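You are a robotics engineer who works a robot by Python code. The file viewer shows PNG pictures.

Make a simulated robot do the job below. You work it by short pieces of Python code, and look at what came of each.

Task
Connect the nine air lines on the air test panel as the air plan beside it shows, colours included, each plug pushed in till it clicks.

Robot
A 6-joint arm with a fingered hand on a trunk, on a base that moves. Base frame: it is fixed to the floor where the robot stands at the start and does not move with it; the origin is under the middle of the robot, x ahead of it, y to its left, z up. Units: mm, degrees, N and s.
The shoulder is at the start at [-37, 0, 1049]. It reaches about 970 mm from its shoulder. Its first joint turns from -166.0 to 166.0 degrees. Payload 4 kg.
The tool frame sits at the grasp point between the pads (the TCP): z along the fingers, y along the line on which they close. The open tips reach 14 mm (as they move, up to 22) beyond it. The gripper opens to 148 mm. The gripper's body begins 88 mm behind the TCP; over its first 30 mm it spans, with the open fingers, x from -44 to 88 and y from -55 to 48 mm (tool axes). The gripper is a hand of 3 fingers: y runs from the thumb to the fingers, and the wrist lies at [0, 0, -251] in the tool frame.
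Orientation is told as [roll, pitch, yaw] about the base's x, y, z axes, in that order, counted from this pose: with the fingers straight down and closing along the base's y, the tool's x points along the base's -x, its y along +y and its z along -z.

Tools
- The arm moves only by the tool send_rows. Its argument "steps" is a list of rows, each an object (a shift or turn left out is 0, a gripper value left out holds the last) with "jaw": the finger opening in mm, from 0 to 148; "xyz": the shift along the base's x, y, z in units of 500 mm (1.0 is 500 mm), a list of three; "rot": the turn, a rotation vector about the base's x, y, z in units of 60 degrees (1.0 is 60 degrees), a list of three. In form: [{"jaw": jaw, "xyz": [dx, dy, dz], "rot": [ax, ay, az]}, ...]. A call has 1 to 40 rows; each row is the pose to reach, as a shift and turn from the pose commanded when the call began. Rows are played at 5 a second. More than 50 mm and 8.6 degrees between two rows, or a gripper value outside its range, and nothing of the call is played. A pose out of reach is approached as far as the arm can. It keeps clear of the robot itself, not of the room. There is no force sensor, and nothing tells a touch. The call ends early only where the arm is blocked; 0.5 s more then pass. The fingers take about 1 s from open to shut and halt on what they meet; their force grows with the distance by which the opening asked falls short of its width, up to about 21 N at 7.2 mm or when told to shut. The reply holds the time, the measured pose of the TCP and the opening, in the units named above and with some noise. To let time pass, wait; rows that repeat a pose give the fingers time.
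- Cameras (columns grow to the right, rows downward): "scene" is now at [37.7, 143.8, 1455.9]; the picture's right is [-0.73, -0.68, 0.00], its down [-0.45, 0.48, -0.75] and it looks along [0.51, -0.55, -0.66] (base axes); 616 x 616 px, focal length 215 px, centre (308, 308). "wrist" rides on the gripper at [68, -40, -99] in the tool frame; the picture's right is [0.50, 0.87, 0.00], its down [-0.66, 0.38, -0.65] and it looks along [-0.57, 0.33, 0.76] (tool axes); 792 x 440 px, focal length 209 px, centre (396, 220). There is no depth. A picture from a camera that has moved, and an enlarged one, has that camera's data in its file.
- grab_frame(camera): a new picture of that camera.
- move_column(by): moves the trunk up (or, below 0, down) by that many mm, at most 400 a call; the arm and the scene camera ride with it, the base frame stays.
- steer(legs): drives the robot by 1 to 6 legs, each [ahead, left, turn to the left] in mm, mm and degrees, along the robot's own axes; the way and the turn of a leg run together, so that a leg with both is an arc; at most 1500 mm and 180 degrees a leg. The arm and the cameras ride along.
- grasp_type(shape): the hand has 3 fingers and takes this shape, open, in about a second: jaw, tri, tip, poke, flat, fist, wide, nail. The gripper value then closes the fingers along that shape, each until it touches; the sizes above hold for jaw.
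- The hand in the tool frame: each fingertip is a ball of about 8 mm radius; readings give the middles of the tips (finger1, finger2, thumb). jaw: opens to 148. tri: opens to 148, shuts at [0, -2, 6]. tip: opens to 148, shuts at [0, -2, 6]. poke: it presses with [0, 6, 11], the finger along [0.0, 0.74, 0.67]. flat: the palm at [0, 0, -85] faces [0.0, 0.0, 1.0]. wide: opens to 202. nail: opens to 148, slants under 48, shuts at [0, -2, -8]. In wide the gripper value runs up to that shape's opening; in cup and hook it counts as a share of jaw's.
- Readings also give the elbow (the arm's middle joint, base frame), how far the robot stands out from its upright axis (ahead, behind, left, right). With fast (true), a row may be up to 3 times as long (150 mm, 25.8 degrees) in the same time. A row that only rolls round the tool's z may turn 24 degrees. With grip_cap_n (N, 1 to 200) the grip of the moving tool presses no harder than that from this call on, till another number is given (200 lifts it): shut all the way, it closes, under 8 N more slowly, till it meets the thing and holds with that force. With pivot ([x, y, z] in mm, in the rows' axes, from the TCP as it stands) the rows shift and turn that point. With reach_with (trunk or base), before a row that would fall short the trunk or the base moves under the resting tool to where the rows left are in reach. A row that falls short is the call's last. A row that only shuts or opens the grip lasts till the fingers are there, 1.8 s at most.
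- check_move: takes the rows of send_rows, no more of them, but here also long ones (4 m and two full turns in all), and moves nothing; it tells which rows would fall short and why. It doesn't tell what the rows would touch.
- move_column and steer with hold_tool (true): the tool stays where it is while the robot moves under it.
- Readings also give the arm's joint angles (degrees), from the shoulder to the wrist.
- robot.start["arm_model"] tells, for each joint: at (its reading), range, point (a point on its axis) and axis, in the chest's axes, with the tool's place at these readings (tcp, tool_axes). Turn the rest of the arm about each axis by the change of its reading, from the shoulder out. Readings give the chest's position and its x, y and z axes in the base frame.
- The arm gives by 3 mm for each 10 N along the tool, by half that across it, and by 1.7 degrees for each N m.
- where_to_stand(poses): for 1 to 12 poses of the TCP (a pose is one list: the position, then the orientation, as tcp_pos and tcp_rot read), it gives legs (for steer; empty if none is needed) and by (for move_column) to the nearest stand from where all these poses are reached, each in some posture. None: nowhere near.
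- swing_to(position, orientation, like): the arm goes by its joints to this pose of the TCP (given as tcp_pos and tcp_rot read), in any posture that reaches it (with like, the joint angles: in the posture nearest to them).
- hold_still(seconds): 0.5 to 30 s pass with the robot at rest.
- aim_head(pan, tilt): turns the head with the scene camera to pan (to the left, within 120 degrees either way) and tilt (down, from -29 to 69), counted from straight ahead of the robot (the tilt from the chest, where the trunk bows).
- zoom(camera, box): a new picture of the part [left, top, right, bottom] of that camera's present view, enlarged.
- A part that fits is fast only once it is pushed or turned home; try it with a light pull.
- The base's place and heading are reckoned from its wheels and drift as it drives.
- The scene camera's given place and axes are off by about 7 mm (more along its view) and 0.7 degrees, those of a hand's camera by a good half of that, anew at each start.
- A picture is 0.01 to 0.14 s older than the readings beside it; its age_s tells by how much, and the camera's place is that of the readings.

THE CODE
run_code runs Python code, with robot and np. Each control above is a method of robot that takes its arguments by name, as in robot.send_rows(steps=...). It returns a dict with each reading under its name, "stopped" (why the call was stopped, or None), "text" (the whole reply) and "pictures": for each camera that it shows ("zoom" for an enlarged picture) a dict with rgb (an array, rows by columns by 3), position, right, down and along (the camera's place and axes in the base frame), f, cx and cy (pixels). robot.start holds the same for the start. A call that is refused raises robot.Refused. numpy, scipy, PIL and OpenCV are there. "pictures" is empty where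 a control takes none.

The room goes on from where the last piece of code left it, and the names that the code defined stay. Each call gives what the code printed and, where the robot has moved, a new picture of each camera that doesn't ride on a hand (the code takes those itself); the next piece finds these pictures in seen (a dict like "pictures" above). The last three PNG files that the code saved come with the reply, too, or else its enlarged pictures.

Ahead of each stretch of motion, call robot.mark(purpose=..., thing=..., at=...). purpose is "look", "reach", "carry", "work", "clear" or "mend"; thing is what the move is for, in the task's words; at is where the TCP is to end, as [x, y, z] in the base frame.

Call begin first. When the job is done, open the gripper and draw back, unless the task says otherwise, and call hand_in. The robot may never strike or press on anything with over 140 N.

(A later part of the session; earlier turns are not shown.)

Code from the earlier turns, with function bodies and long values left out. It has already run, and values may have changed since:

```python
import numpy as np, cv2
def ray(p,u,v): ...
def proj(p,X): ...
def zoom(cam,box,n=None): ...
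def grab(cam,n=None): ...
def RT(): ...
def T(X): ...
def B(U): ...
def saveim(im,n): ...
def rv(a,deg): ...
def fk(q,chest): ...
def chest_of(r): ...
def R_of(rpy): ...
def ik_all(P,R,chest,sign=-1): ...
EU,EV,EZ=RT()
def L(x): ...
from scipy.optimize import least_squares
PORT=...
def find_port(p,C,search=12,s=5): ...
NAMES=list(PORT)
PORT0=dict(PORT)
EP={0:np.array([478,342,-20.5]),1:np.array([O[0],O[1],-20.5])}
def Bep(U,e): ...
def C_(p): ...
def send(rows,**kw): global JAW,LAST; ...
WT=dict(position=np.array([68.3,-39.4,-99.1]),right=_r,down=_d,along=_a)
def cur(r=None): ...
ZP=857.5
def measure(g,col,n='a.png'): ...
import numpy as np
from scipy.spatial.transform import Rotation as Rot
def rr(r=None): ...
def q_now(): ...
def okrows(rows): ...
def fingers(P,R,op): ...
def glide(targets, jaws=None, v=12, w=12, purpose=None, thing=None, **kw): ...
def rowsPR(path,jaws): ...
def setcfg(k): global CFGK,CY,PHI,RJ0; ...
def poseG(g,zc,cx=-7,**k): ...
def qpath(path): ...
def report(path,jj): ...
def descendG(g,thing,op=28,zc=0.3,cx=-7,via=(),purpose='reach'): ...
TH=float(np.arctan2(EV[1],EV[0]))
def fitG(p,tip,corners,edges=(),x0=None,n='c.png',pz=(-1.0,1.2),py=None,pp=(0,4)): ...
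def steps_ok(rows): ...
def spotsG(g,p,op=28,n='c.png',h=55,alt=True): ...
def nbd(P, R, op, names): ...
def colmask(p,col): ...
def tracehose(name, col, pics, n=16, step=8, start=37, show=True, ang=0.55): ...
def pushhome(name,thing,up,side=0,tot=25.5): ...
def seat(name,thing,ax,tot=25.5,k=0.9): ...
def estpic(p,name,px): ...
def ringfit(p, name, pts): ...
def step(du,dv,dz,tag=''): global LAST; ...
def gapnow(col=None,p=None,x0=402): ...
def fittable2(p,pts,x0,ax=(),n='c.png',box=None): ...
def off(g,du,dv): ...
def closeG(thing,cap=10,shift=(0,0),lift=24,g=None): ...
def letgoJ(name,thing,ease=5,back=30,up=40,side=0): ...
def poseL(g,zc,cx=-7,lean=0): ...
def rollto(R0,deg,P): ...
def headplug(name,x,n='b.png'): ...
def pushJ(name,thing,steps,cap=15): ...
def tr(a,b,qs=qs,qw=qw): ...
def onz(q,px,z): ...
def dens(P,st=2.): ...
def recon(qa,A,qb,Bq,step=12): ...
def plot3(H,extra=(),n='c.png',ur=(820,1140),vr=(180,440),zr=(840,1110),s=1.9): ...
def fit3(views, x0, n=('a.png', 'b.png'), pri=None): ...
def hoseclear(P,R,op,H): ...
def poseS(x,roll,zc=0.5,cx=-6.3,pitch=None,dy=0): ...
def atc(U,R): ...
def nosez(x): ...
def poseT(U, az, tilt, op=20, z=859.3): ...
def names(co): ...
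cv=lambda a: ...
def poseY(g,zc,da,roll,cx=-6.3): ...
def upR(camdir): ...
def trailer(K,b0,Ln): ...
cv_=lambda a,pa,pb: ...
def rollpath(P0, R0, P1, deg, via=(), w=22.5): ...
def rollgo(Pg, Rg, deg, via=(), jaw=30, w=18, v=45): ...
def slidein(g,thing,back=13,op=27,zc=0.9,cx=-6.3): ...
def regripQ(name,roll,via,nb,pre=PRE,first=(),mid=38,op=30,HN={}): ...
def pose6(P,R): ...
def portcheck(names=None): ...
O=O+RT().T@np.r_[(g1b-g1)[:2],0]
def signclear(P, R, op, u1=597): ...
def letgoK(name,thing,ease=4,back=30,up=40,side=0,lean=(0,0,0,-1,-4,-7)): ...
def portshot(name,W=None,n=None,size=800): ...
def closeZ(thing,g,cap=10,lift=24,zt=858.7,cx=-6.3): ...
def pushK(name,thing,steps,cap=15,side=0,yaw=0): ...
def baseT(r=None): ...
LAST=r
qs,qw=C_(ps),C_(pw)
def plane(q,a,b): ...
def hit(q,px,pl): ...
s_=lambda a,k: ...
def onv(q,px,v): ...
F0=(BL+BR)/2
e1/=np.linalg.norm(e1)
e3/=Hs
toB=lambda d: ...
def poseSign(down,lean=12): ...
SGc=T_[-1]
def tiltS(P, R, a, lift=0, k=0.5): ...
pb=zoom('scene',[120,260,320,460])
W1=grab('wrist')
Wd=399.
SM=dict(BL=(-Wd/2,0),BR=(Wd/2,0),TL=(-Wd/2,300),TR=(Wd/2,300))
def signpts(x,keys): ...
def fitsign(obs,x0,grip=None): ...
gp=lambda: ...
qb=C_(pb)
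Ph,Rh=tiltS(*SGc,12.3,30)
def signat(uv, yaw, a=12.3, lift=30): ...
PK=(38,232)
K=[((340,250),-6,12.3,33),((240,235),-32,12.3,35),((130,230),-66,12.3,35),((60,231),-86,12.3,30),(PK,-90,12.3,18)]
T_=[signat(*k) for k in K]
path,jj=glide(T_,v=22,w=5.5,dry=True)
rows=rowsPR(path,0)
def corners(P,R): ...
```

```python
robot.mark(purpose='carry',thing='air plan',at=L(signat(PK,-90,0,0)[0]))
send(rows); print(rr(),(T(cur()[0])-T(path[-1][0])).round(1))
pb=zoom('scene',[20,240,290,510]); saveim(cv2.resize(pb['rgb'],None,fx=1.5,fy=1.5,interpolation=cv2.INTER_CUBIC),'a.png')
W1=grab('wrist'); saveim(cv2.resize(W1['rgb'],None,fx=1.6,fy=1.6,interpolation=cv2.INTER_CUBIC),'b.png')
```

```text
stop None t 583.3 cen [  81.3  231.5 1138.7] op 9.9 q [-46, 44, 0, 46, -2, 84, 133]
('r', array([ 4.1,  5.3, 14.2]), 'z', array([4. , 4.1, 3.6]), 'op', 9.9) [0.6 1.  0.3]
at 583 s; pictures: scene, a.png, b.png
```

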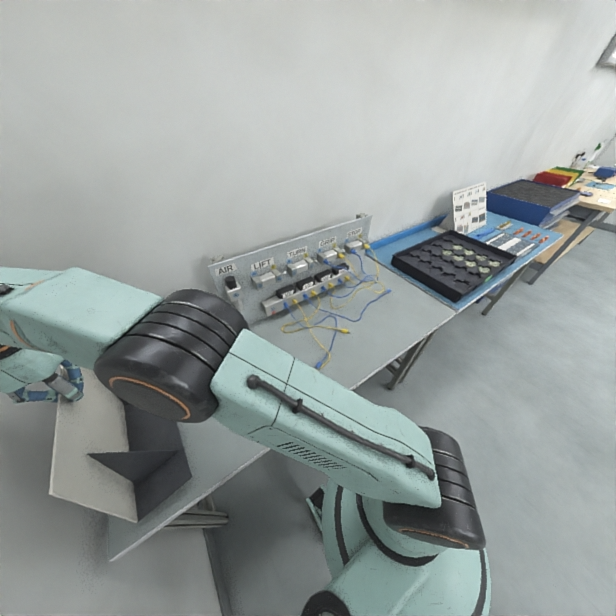

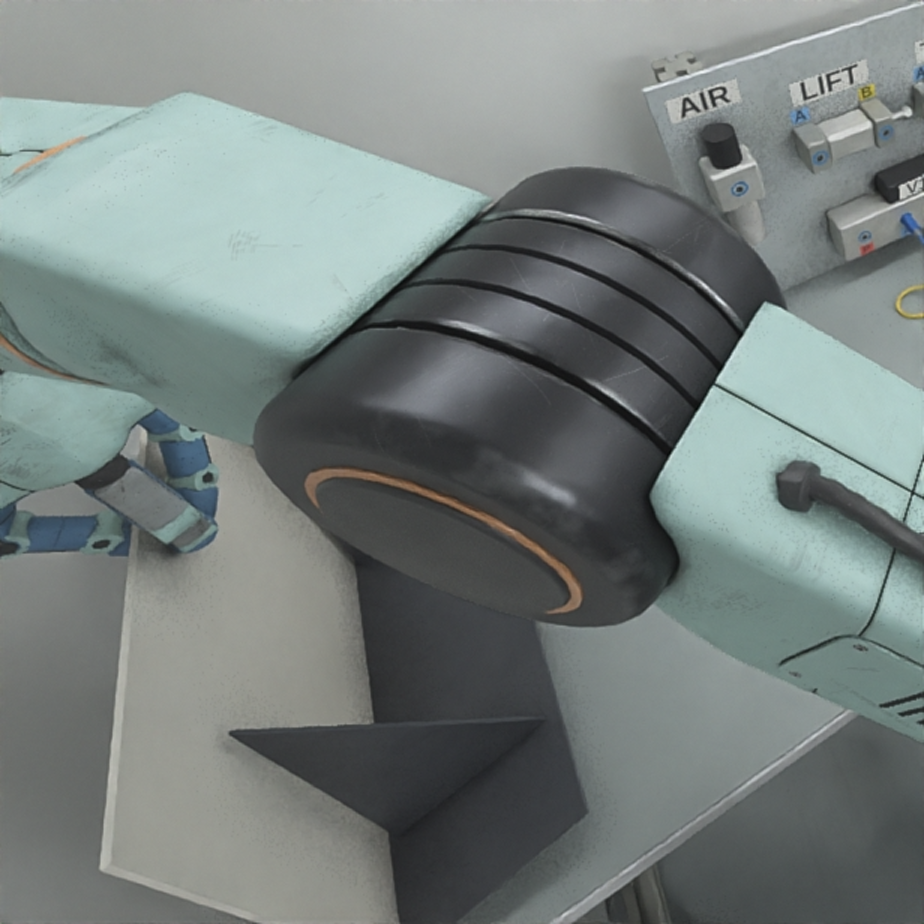

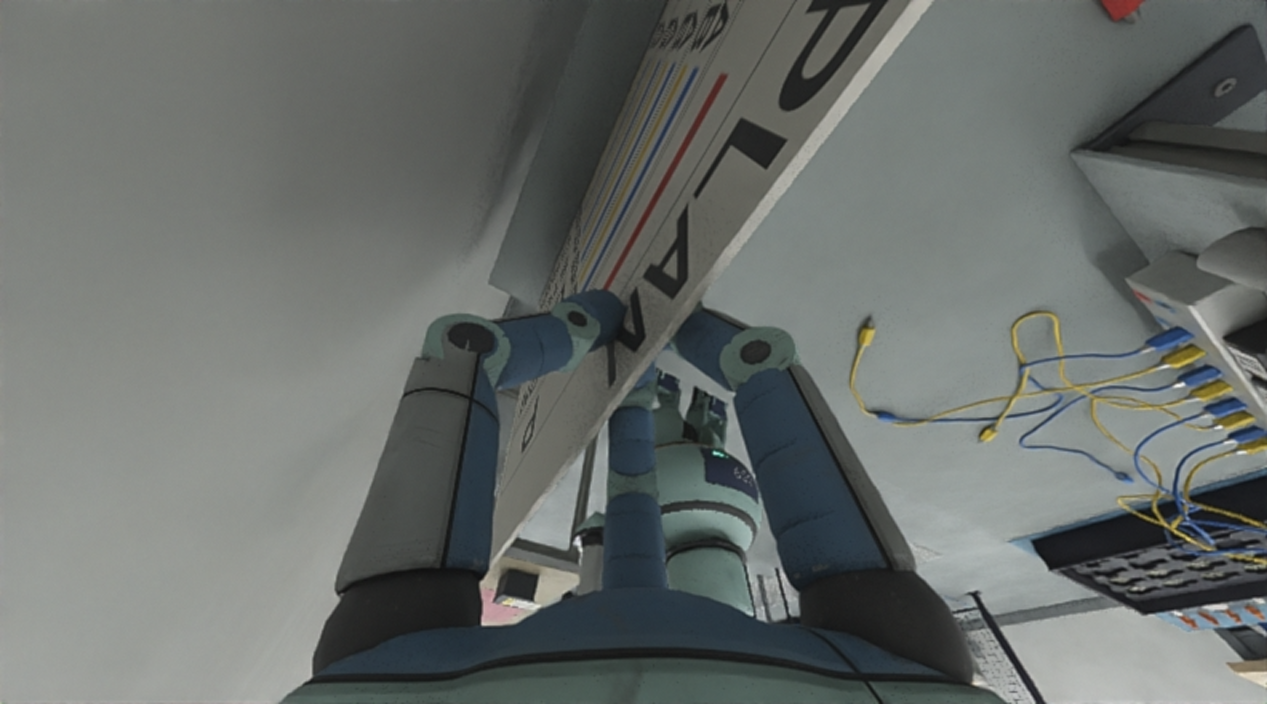

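```python
qb=C_(pb); S=grab('scene'); print('foot corners',onz(qb,s_((586,815),1.5),896).round(0),onz(C_(S),(138,521),866).round(0))
path=[signat(PK,-90,a,l) for a,l in ((12.3,11),(12,5),(11,2),(9,0.5),(6.5,0),(4,0),(2,0),(0.7,0),(0,0))]
send(rowsPR(path,0)); print(rr(),(T(cur()[0])-T(path[-1][0])).round(1)); SGP=path[-1]
pb=zoom('scene',[20,280,290,550]); saveim(cv2.resize(pb['rgb'],None,fx=1.5,fy=1.5,interpolation=cv2.INTER_CUBIC),'a.png')
print(PORT.keys(),NAMES,PORT0.get('AIR'),EP)
PORT['AIR']=np.array([474.2,422,1065.7])
portcheck()
```

```text
foot corners [174.  40. 896.] [ 45.  38. 866.]
stop None t 585.4 cen [ 137.3  231.4 1109. ] op 9.9 q [-40, 33, 0, 71, 4, 66, 125]
('r', array([ 4.1,  5. , 13.3]), 'z', array([4. , 4.2, 3.2]), 'op', 9.9) [ 0.1 -0.1  3.8]
dict_keys(['P', 'V1A', 'V1B', 'V2A', 'V2B', 'V3A', 'V3B', 'V4A', 'V4B', 'LA', 'LB', 'TA', 'TB', 'GA', 'GB', 'SA', 'SB']) ['P', 'V1A', 'V1B', 'V2A', 'V2B', 'V3A', 'V3B', 'V4A', 'V4B', 'LA', 'LB', 'TA', 'TB', 'GA', 'GB', 'SA', 'SB'] None {0: array([480.3, 343.3, -20.3]), 1: array([480.6, 331.9, -20.6])}
P [8.  0.  5.4] 0.18 0.17
LA [-3.6  0.  -2.1] 0.18 0.13
LB [ 8.3 -0.  -3.6] 0.16 0.19
TA [-2.4  0.  -1.8] 0.36 0.03
TB [-2.2 -0.  -2.4] 0.78 0.75
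AIR [-8.2 -0.   1.7] 0.15 0.12
at 585 s; pictures: scene, a.png
```

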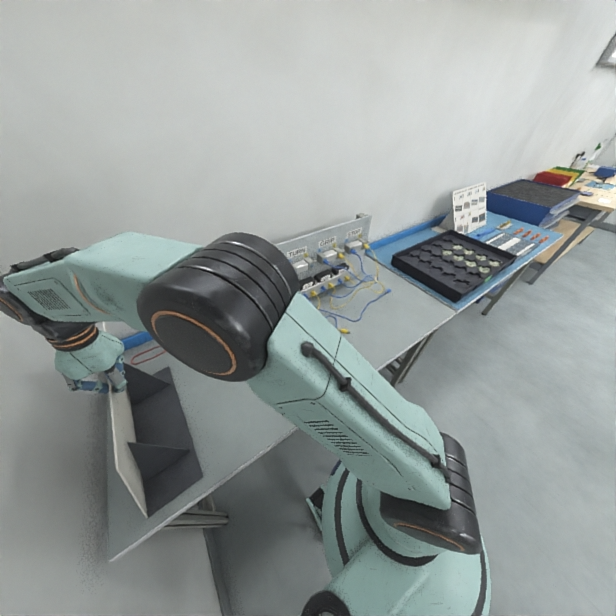

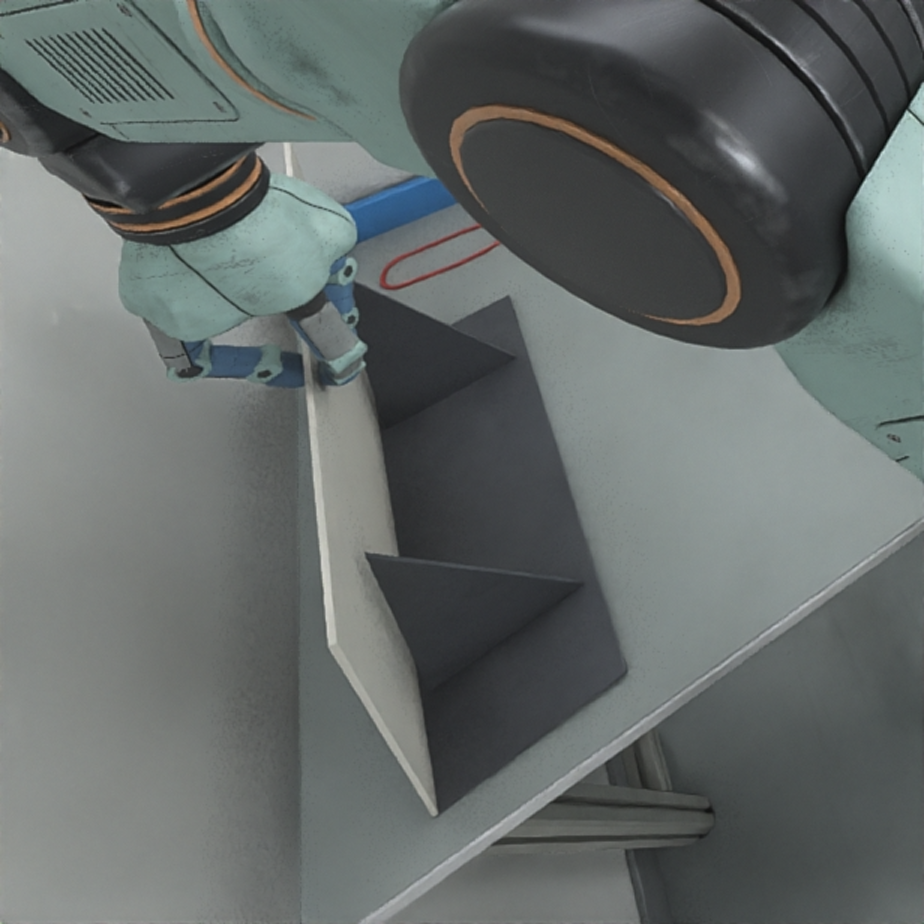

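```python
ch=chest_of(LAST); p_,R_,pts,axs=fk(q_now(),ch); print([T(a).round(0) for a in pts],T(ch[0]),LAST['trunk travel left (down, up)'],LAST['chest axes'])
setcfg('B')
def shifted(ch,uv):
    b,h=baseT(); d=np.array(uv)-b; return (ch[0]+d[0]*EU+d[1]*EV,ch[1])
for st in ((535,-236),(480,-200),(450,-180),(430,-165),(400,-165),(430,-150)):
    out=[]
    for g in ((327,526,0),(326,568,0)):
        for zc in (46,0.9):
            q=ik_all(*poseG(g,zc,-6.3),shifted(ch,st),sign=1); out.append(None if q is None else q.round(0)[[1,2,4,5]].tolist())
    print(st,out)
print(robot.where_to_stand(poses=[pose6(*poseG((327,526,0),z,-6.3)) for z in (46,1)])['text'][:400])
print(robot.where_to_stand(poses=[pose6(*poseG((326,568,0),z,-6.3)) for z in (46,1)])['text'][:400])
print(robot.start['arm_model'])
```

```text
[array([ 534., -263.,  993.]), array([ 535., -248., 1160.]), array([ 389.,  -36., 1434.]), array([ 318.,   57., 1435.]), array([ 177.,  230., 1361.]), array([ 167.,  230., 1292.])] [ 533.5 -278.3 1162.3] [-305.0, 11.0] [[0.9179, -0.3867, -0.0895], [0.3882, 0.9216, 0.0001], [0.0824, -0.0349, 0.996]]
(535, -236) [None, None, None, None]
(480, -200) [None, None, None, None]
(450, -180) [None, None, None, None]
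(430, -165) [[71.0, 29.0, 75.0, 2.0], [75.0, 28.0, 72.0, 2.0], None, None]
(400, -165) [[69.0, 33.0, 73.0, 0.0], [73.0, 32.0, 70.0, 0.0], None, None]
(430, -150) [[65.0, 41.0, 69.0, 3.0], [69.0, 40.0, 65.0, 3.0], None, None]
legs: [[225.0, 225.0, 0.0]]
by: -200.0
legs: [[225.0, 225.0, 0.0]]
by: -200.0
{'at': [81.53, -6.18, 0.0, 89.55, 10.21, 95.02, -170.5], 'range': [[-164.0, 164.0], [-84.0, 118.0], [0.0, 0.0], [2.0, 147.0], [-164.0, 164.0], [-115.0, 115.0], [-172.0, 172.0]], 'point': [[30.0, 0.0, -167.5], [30.0, 0.0, 0.0], [28.2, 12.0, 111.7], [29.6, 2.5, 376.3], [45.2, -101.8, 426.9], [79.5, -332.7, 454.0], [92.0, -332.7, 385.1]], 'axis': [[0.0, 0.0, -1.0], [0.9891, 0.1472, 0.0], [0.0, 0.0, 0.0], [0.9891, 0.1472, 0.0], [0.1462, -0.9825, 0.1155], [0.9704, 0.1651, 0.1761], [0.1786, -0.0001, -0.9839]], 'slides': [False, False, False, False, False, False, False], 'tcp': [124.3, -332.7, 207.4], 'tool_axes': [[-0.9839, -0.0002, -0.1786], [-0.0001, 1.0, -0.0001], [0.1786, -0.0001, -0.9839]]}
at 585 s; pictures: scene
```

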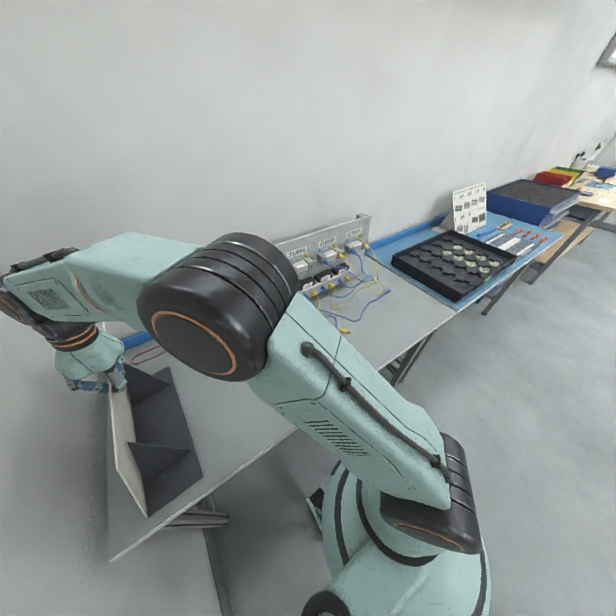

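```python
P0,R0=SGP; up=rv(EZ,-90)@toB(e3)
Pn=np.array(LAST['tcp_pos'],float)
path=[(P0+EZ*3,R0),(P0+EZ*3.5,R0),(Pn+up*12,R0),(Pn+up*34,R0)]; js=[14,36,46,48]
Pg,Rg=poseG((327,526,0),46,-6.3); Pv=B([300,375,1075])
K=dens([Pn+up*34,Pn+up*62+EU*8,B([215,275,1185]),B([272,330,1140]),Pv],1); 
e=Rot.from_matrix(Rg@R0.T).as_rotvec(); print(np.degrees(np.linalg.norm(e)),len(K))
n=9; sp=np.ones(n); sp[-1]=0.4; sp[-2]=0.8; s=np.cumsum(sp)/sp.sum(); a_=np.clip((s-0.12)/0.88,0,1)*0.8
path+=[(K[int(round(a*(len(K)-1)))],Rot.from_rotvec(e*b).as_matrix()@R0) for a,b in zip(s,a_)]; js+=list(np.linspace(48,34,n))
report(path,js); rows=rowsPR(path,js); print(robot.check_move(steps=rows)['text'][:100])
def parkclear(P,R,op):
    F=fingers(P,R,op).reshape(-1,4); S_=np.r_[F,[np.r_[T(P+R@WT['position']),22]],[np.r_[T(P-R[:,2]*s),50] for s in (120,150,180,210,250)]]
    zz=np.clip(S_[:,2],850,1134); uu=PK[0]+2+(zz-853)*105/281; d=np.sqrt(np.maximum(np.abs(S_[:,1]-PK[1])-200,0)**2+np.maximum(np.abs(S_[:,0]-uu)-2,0)**2+(S_[:,2]-zz)**2)-S_[:,3]
    return int(d.min())
print([parkclear(P,R,j) for (P,R),j in zip(path,js)])
```

```text
95.93482179254723 274
13 rows {'panel': 91.8, 'cam': 216.7, 'seated': 99.0, 'table': 210.1} q [-40.  29.  48.  -0.  66.  33.] [-23.  48.  71.   5.  83. 125.] end [-23.  48.  48.  -0.  80.  33.]
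every row is in reach
fingertips at the last pose, as now bent (base frame): [[729.0, -79.0, 1068.0]
[0, 4, 7, 9, 30, 40, 55, 68, 80, 95, 81, 72, 69]
at 585 s; pictures: scene
```

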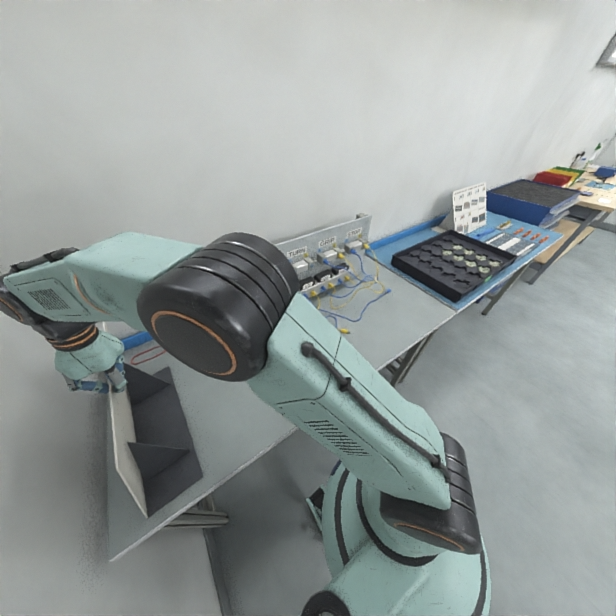

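```python
path=path[:4]; js=js[:4]
n=11; sp=np.ones(n); sp[-1]=0.4; sp[-2]=0.8; s=np.cumsum(sp)/sp.sum(); a_=np.clip((s-0.1)/0.9,0,1)*0.78
path+=[(K[int(round(a*(len(K)-1)))],Rot.from_rotvec(e*b).as_matrix()@R0) for a,b in zip(s,a_)]; js+=list(np.linspace(48,34,n))
rows=rowsPR(path,js); print(steps_ok(rows),[parkclear(P,R,j) for (P,R),j in zip(path,js)])
robot.mark(purpose='clear',thing='air plan',at=L(path[3][0]))
assert steps_ok(rows); send(rows)
W1=grab('wrist'); saveim(cv2.resize(W1['rgb'],None,fx=1.6,fy=1.6,interpolation=cv2.INTER_CUBIC),'b.png')
pb=zoom('scene',[20,280,290,550]); saveim(cv2.resize(pb['rgb'],None,fx=1.5,fy=1.5,interpolation=cv2.INTER_CUBIC),'a.png')
```

```text
True [0, 4, 7, 9, 28, 35, 46, 58, 69, 78, 89, 90, 78, 71, 68]
stop None t 589.8 cen [ 300.7  374.5 1066.9] op 34.0 q [-23, 48, 0, 49, 0, 79, 34]
at 590 s; pictures: scene, b.png, a.png
```

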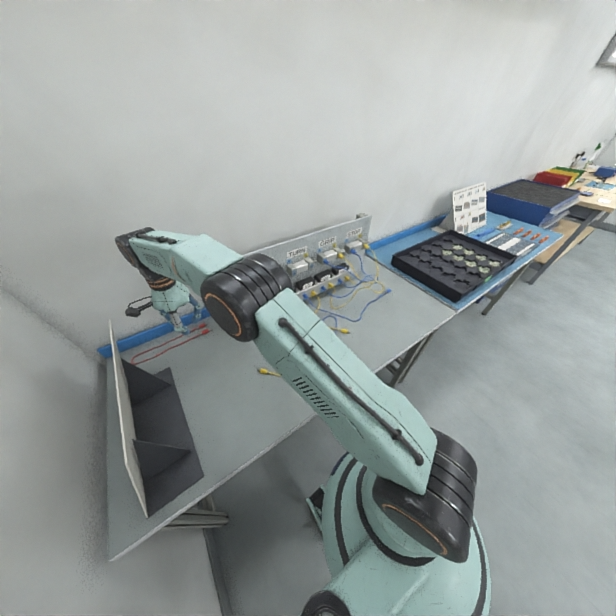

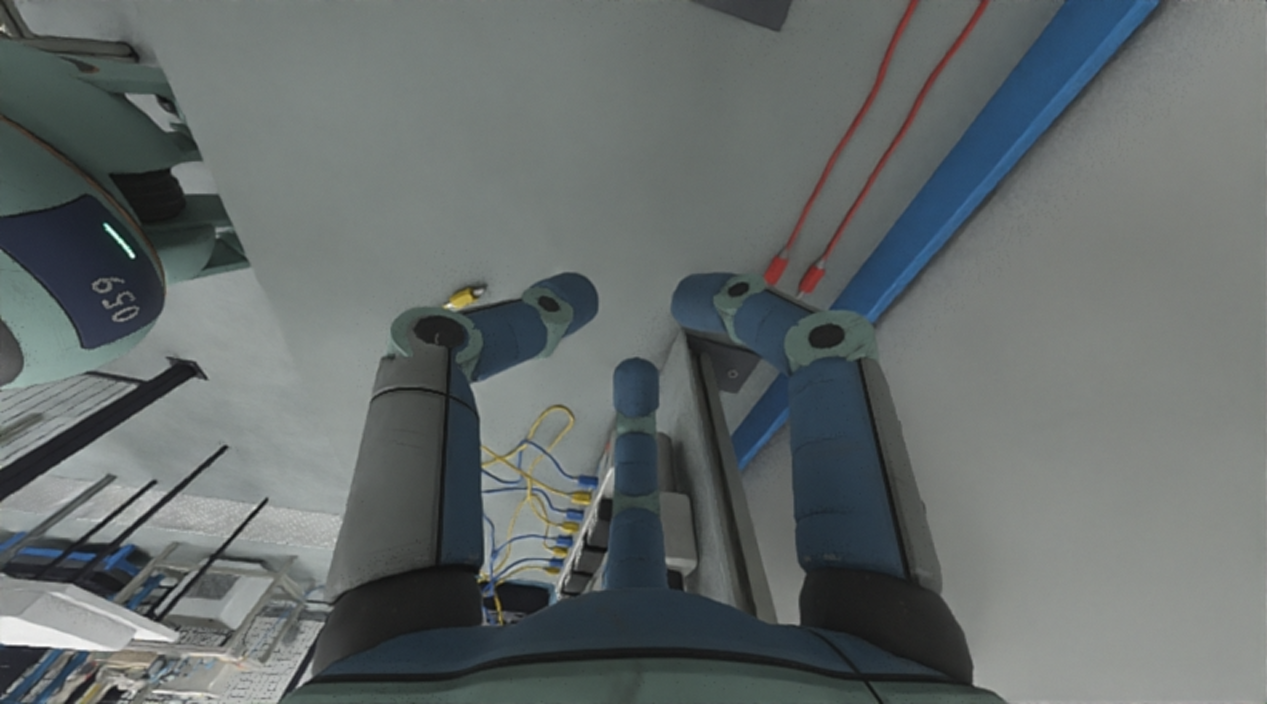

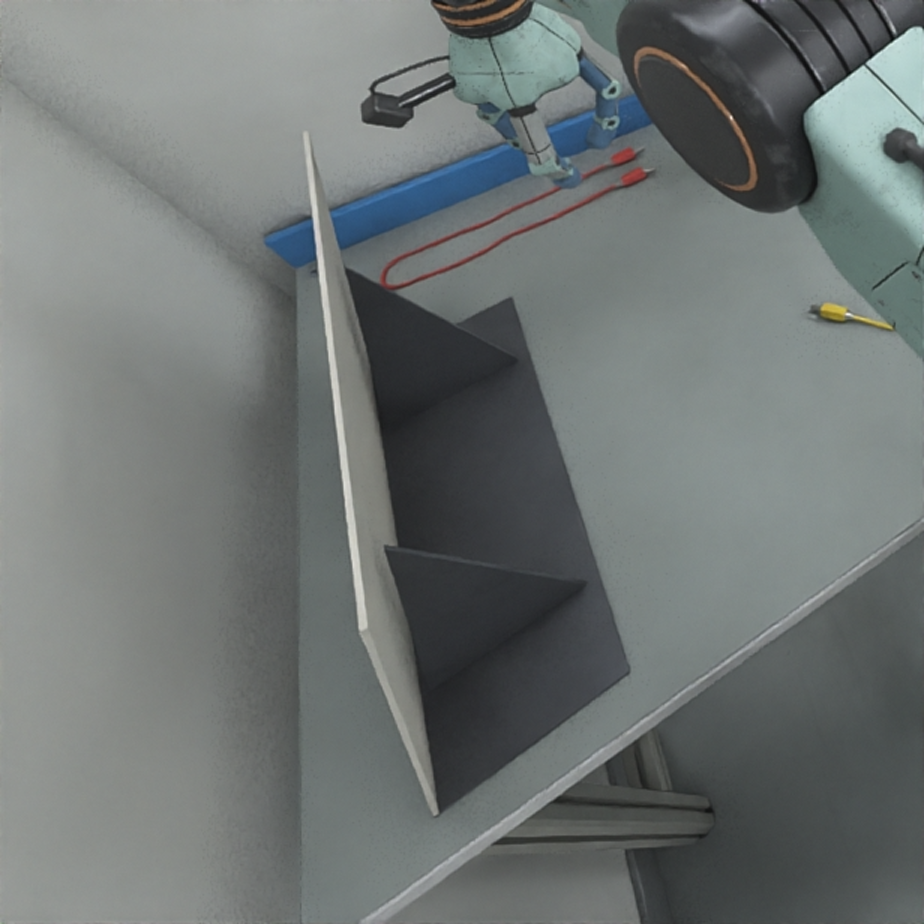

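```python
q1=C_(W1); im=W1['rgb'].copy(); S=grab('scene'); q2=C_(S); im2=S['rgb'].copy()
for z,c in ((850,(255,0,0)),(780,(255,255,0)),(920,(0,0,255))):
    for a in np.radians(np.arange(0,360,4)):
        U=[533+165*np.cos(a),-278+165*np.sin(a),z]
        for q,i in ((q1,im),(q2,im2)):
            x=proj(q,B(U)); cv2.circle(i,(int(round(x[0])),int(round(x[1]))),0,c,-1)
for u in range(200,900,20):
    for q,i in ((q1,im),(q2,im2)):
        x=proj(q,B([u,3,850])); cv2.circle(i,(int(round(x[0])),int(round(x[1]))),0,(255,0,255),-1)
saveim(cv2.resize(im[:300,:260],None,fx=3,fy=3,interpolation=cv2.INTER_CUBIC),'a.png'); saveim(cv2.resize(im2[360:,230:530],None,fx=3,fy=3,interpolation=cv2.INTER_CUBIC),'b.png')
```

```text
at 590 s; pictures: a.png, b.png
```

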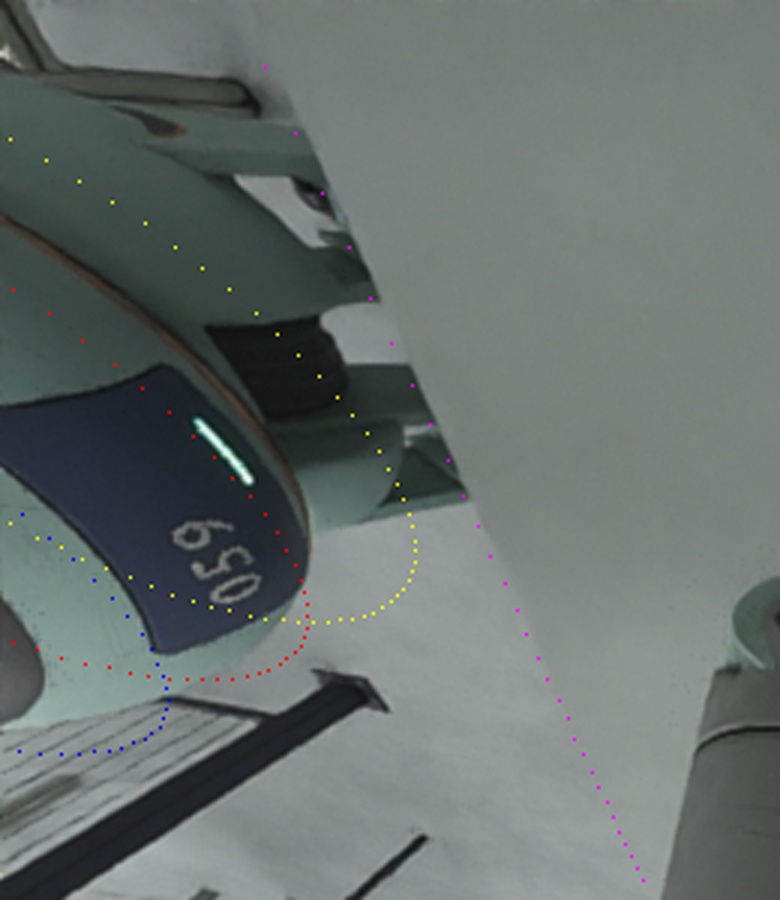

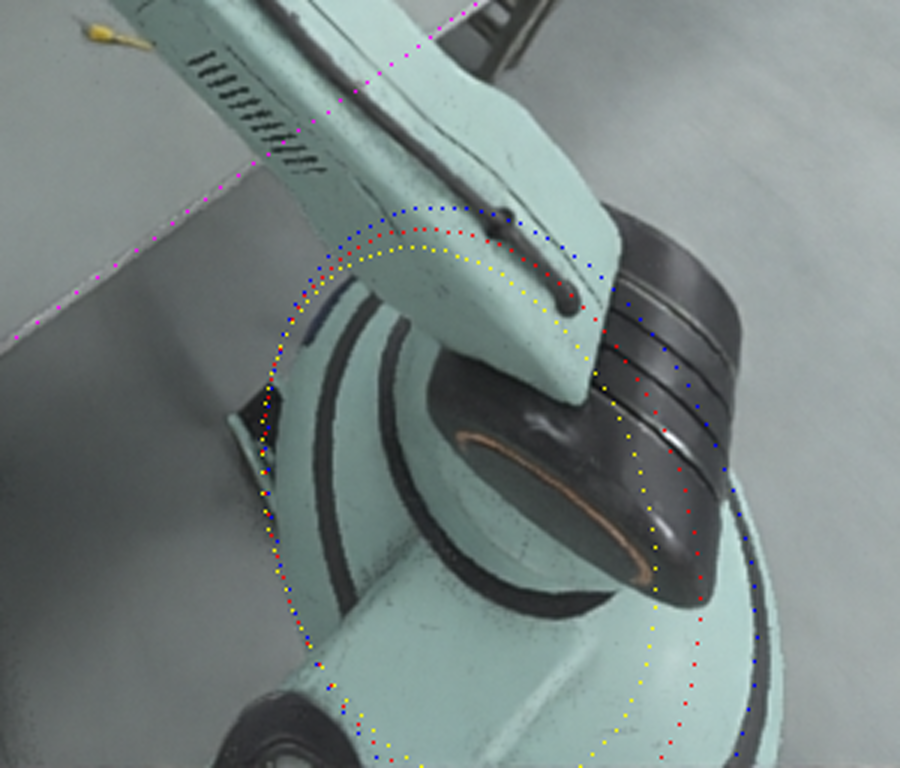

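```python
def legto(uv,turn=0):
    b,h=baseT(); d=np.array(uv,float)-b; f=np.array([np.cos(np.radians(h)),np.sin(np.radians(h))]); l=np.array([-f[1],f[0]]); return [float(d@f),float(d@l),float(turn)]
leg=legto((425,-157)); print(leg)
robot.mark(purpose='reach',thing='red air line',at=L(poseG((327,526,0),1,-6.3)[0]))
r=robot.steer(legs=[leg],hold_tool=True); LAST=r; print(r['stopped'],baseT(),T(cur()[0]),r['t'],T(r['chest position']))
W1=grab('wrist'); saveim(cv2.resize(W1['rgb'],None,fx=1.6,fy=1.6,interpolation=cv2.INTER_CUBIC),'b.png')
portcheck()
```

```text
[74.38338708258335, 112.82986376078333, 0.0]
None (array([ 422.7, -155. ]), np.float64(87.62345399177383)) [ 298.1  376.4 1072.7] 593.4 [ 420.6 -196.6 1160.6]
P [ -2.4   0.  -14. ] 0.12 0.07
LA [ -9.3  -0.  -11.9] -0.03 0.16
LB [-6.6 -0.   8.2] 0.05 0.12
TA [ 14.   -0.  -11.4] 0.07 0.12
TB [ 2.6 -0.   6.3] 0.12 0.14
AIR [-0.7  0.   0.9] 0.82 0.57
at 593 s; pictures: scene, b.png
```

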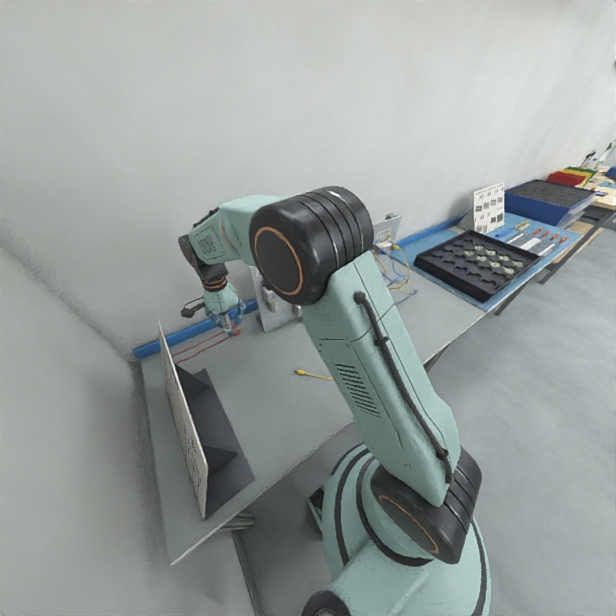

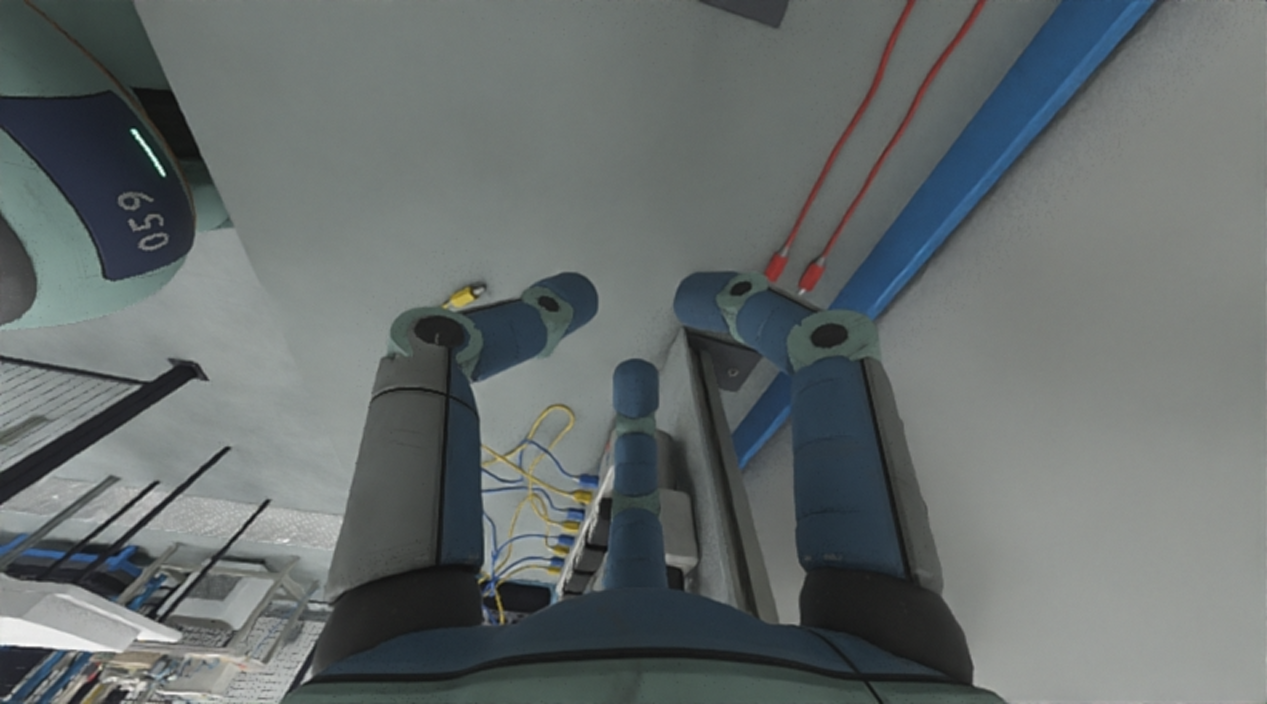

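```python
COL='r'; setcfg('B')
S=grab('scene'); q=C_(W1); print([onz(q,s_(a,1.6),ZP).round(0) for a in ((777,266),(812,276))])
g=np.array([327,526,2.]); Pg,Rg=poseG(g,46,-6.3)
path,jj=glide([(B([312,480,975]),Rot.from_rotvec(Rot.from_matrix(Rg@cur()[1].T).as_rotvec()*0.8).as_matrix()@cur()[1]),(Pg,Rg)],[31,30],v=36,w=7,dry=True); report(path,jj); rows=rowsPR(path,jj); assert okrows(rows) and steps_ok(rows)
robot.mark(purpose='reach',thing='red air line',at=L(poseG(g,1,-6.3)[0])); send(rows)
g1,p=measure(g,'r'); spotsG(g1,p,27)
W1=grab('wrist'); saveim(cv2.resize(W1['rgb'],None,fx=1.6,fy=1.6,interpolation=cv2.INTER_CUBIC),'b.png')
```

```text
[array([324., 530., 858.]), array([324., 570., 858.])]
8 rows {'panel': 67.1, 'cam': 160.4, 'seated': 99.0, 'table': 45.2} q [-14.  31.  39.  -1.  63.   0.] [-11.  66.  82.   0.  70.  23.] end [-11.  66.  39.  -1.  70.   0.]
stop None t 595.4 cen [321.2 530.5 905.3] op 31.4 q [-11, 66, 0, 39, -1, 70, 0]
plug [325.4 529.4   1.8 857.5] 0.15
at 595 s; pictures: scene, a.png, c.png, b.png
```

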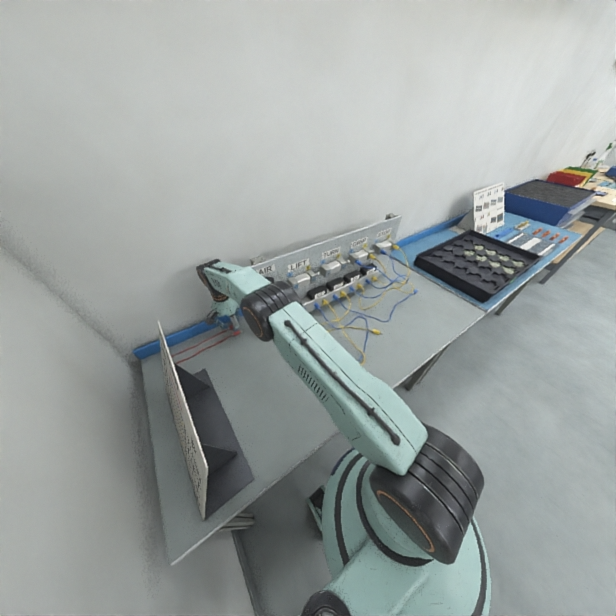

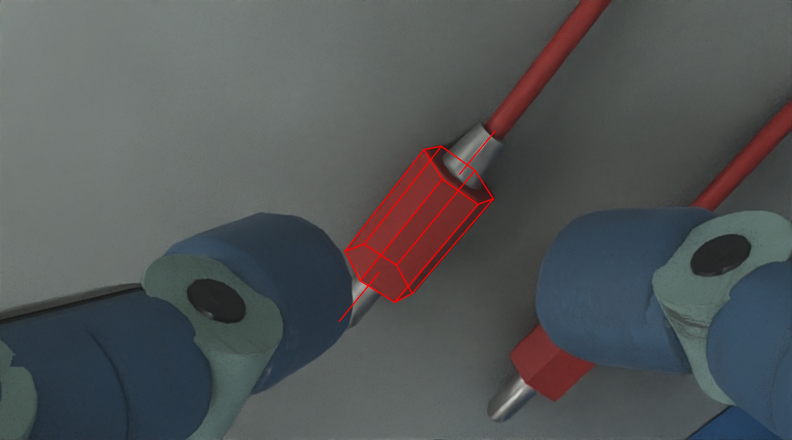

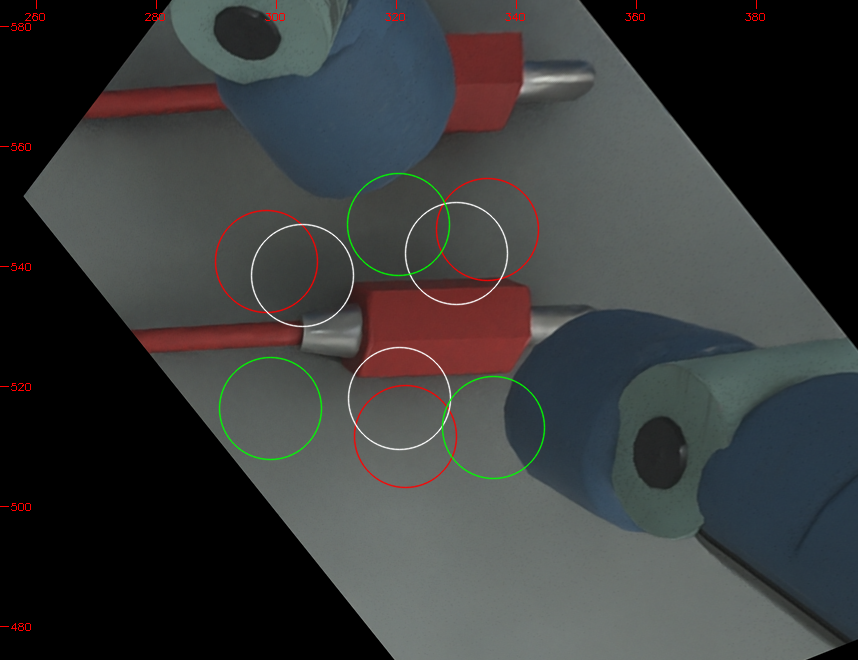

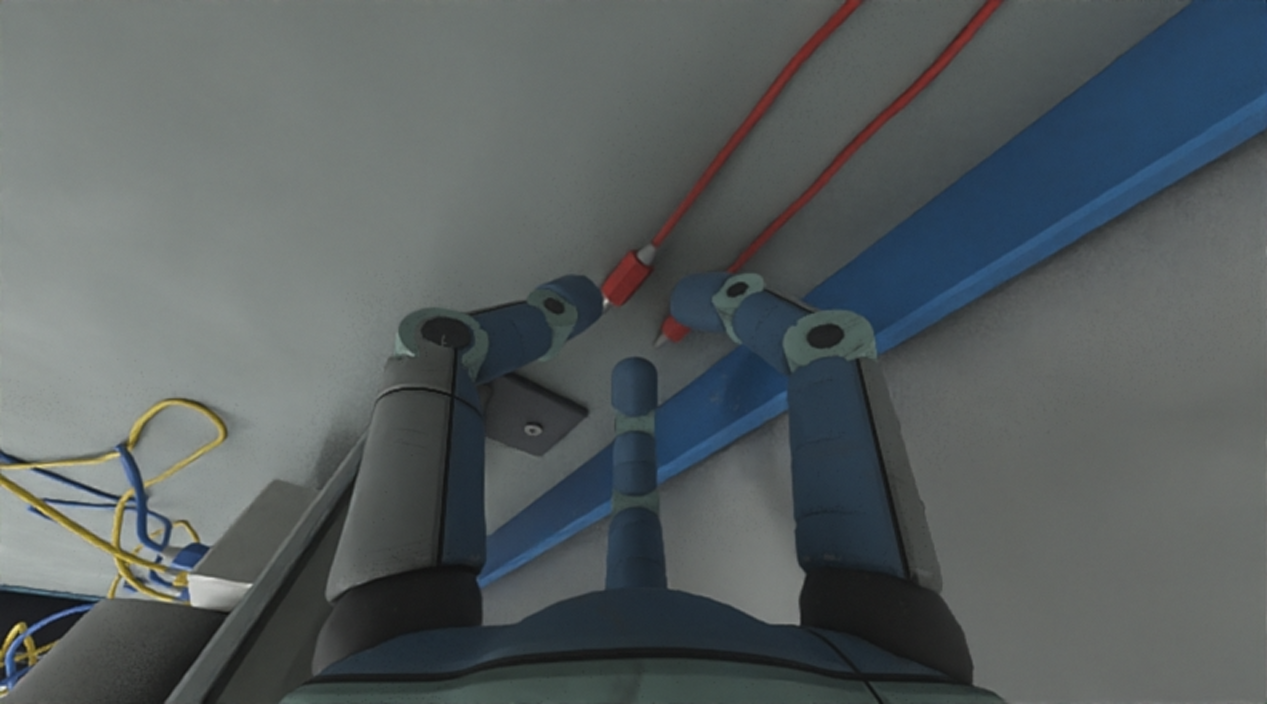

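```python
portcheck()
descendG(g1,'red air line',op=27,zc=0.9,cx=-6.3)
g2,p=measure(g1,'r')
```

```text
P [-6.6  0.   0.2] 0.49 -0.03
LA [-7.5 -0.   0.2] 0.8 0.74
LB [-6.9  0.  -0.4] 0.79 0.71
TA [-6.3 -0.  -0.9] 0.78 0.74
TB [-5.5 -0.  -1.5] 0.78 0.74
AIR [-13.    0.   -1.6] 0.13 0.21
5 rows {'panel': 95.6, 'cam': 161.0, 'seated': 99.0, 'table': 0.1} q [-11.  67.  36.  -1.  68.   0.] [-11.  71.  38.  -1.  70.   0.] end [-11.  71.  36.  -1.  68.   0.]
stop None t 597.0 cen [319.3 533.5 859.5] op 28.0 q [-11, 71, 0, 36, -1, 68, 0]
('r', array([21.3, 22.3, 22.1]), 'z', array([5.4, 6.6, 6. ]), 'op', 28.0) [859.  858.  858.5]
plug [325.7 528.5   2.2 857.5] 0.11
at 597 s; pictures: scene, a.png
```

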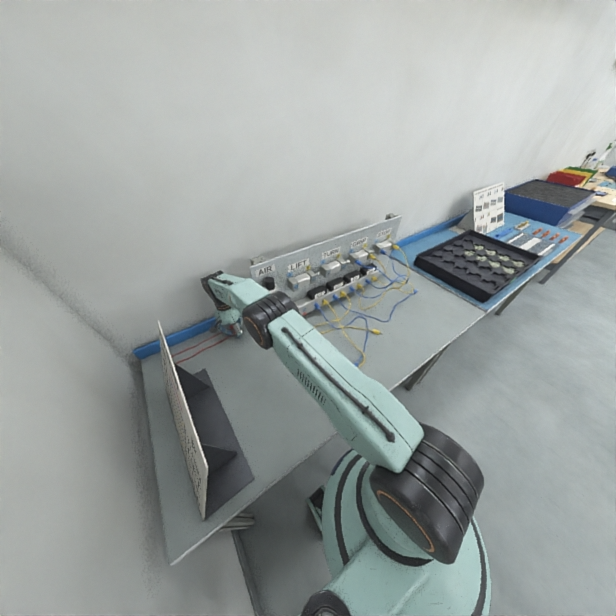

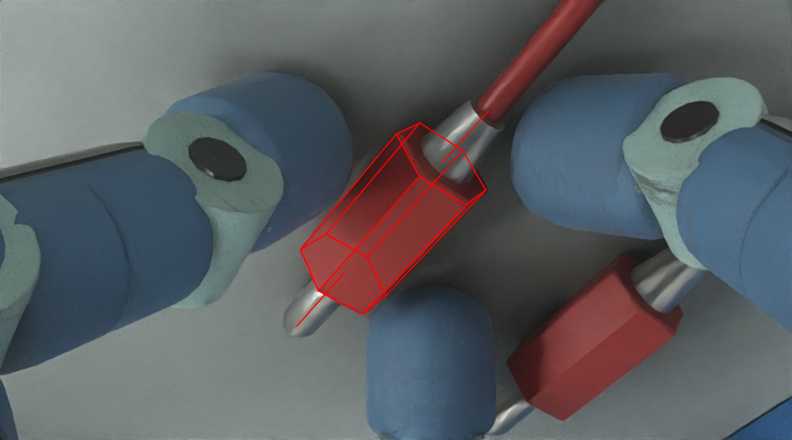

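```python
def portzooms(names):
    S=grab('scene'); out=[]
    for n in names:
        c=proj(C_(S),B(PORT[n])); p=zoom('scene',[c[0]-26,c[1]-26,c[0]+26,c[1]+26]); X_,px,c1,c2=find_port(C_(p),B(PORT[n]),14); print(n,(T(X_)-PORT[n]).round(1),round(c1,2),round(c2,2))
        if c1>0.6 and c2>0.35: out.append((n,{a:b for a,b in C_(p).items() if a!='rgb'},px))
    return out
PZ=portzooms(['LA','LB','TA','TB','P'])
p2=closeZ('red air line',g2)
```

```text
LA [-7.5  0.   0.3] 0.79 0.73
LB [-7.   0.  -0.3] 0.79 0.68
TA [-6.4 -0.  -0.8] 0.78 0.75
TB [-5.6 -0.  -1.4] 0.77 0.73
P [-7.1  0.   0. ] 0.79 0.67
shift [-1.   0.4  0. ]
stop None t 598.0 cen [319.1 531.7 860.7] op 16.0 q [-11, 71, 0, 36, -1, 68, 0]
('r', array([14.3, 16. , 18.5]), 'z', array([6.1, 5.5, 5.6]), 'op', 16.0) [859.5 860.2 860.2]
stop None t 599.6 cen [319.4 532.5 882.2] op 15.6 q [-11, 69, 0, 37, -1, 69, 0]
('r', array([11. , 11.1, 14.8]), 'z', array([4.8, 3.6, 5.2]), 'op', 15.6) [array([-9. ,  6.3,  1. ]), array([6.7, 8.8, 2.2]), array([  2.8, -14.6,   0.6])]
at 600 s; pictures: scene, a.png
```

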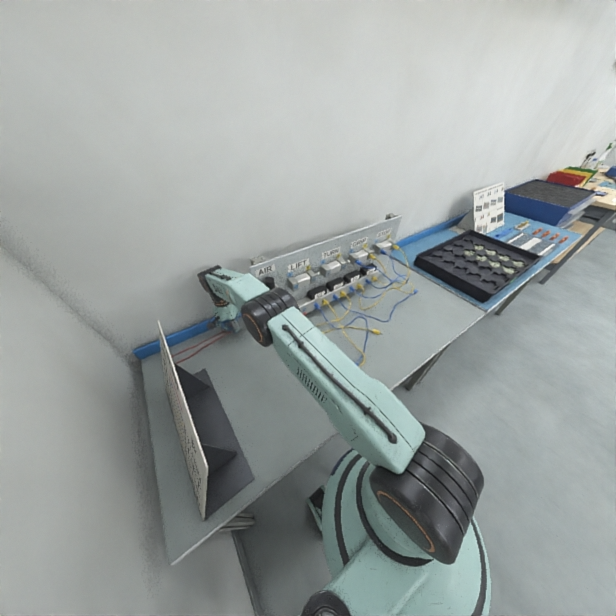

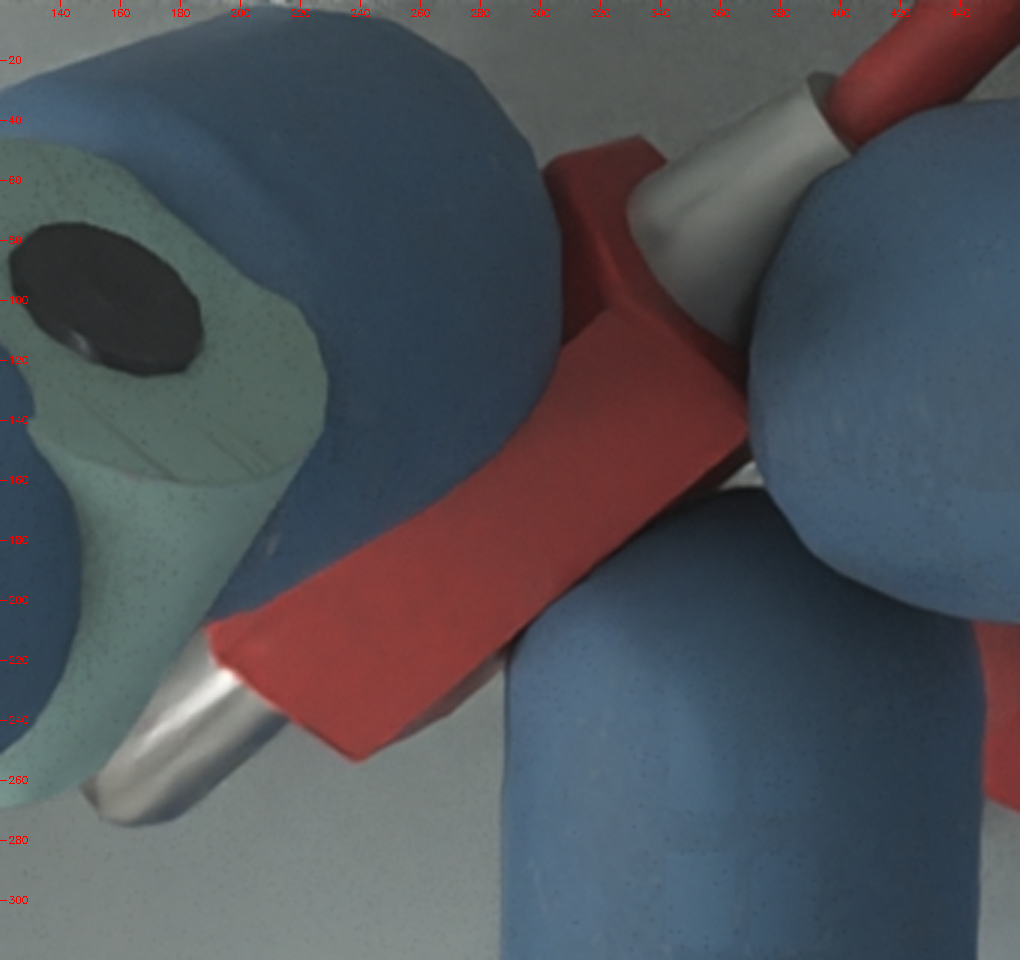

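```python
x=fitG(p2,(156,269),[(189,209),(239,253),(323,103),(369,143),(333,46)],pz=(-1.8,1.2),py=(-3.7,1.5),pp=(0,4)); print(x)
def reanchor(PZ,apply=True,sig=(8,8,0.6)):
    global O,TH,EU,EV,EZ
    b=B([*baseT()[0],0])
    def frame(d):
        t=TH+np.radians(d[2]); Rz=rv([0,0,1],d[2]); return b+Rz@(O-b)+d[0]*EU+d[1]*EV,t
    def res(d):
        o,t=frame(d); r=[]
        for n,q,px in PZ:
            Xp=Bep(PORT[n],[o[0],o[1],np.degrees(t)]); o_,dd=ray(q,*px); r+=list(np.cross(Xp-o_,dd)/0.4)
        return np.r_[r,d/np.array(sig)]
    s=least_squares(res,np.zeros(3)); print('shift',s.x.round(2),'cost',round(s.cost,1),'sd',np.sqrt(np.diag(np.linalg.inv(s.jac.T@s.jac))).round(2))
    if apply: O,TH=frame(s.x); O[2]=0; EU,EV,EZ=RT()
reanchor(PZ,False)
```

```text
in hand [ 8.1 -3.7 -3.5 -7.4  0.5  6. ] tip [35.9 -7.4 -3.3] cost 40.4
[ 8.1 -3.7 -3.5 -7.4  0.5  6. ]
shift [-11.1   1.2  -0.4] cost 1.4 sd [1.5 0.7 0.1]
at 600 s; pictures: c.png
```

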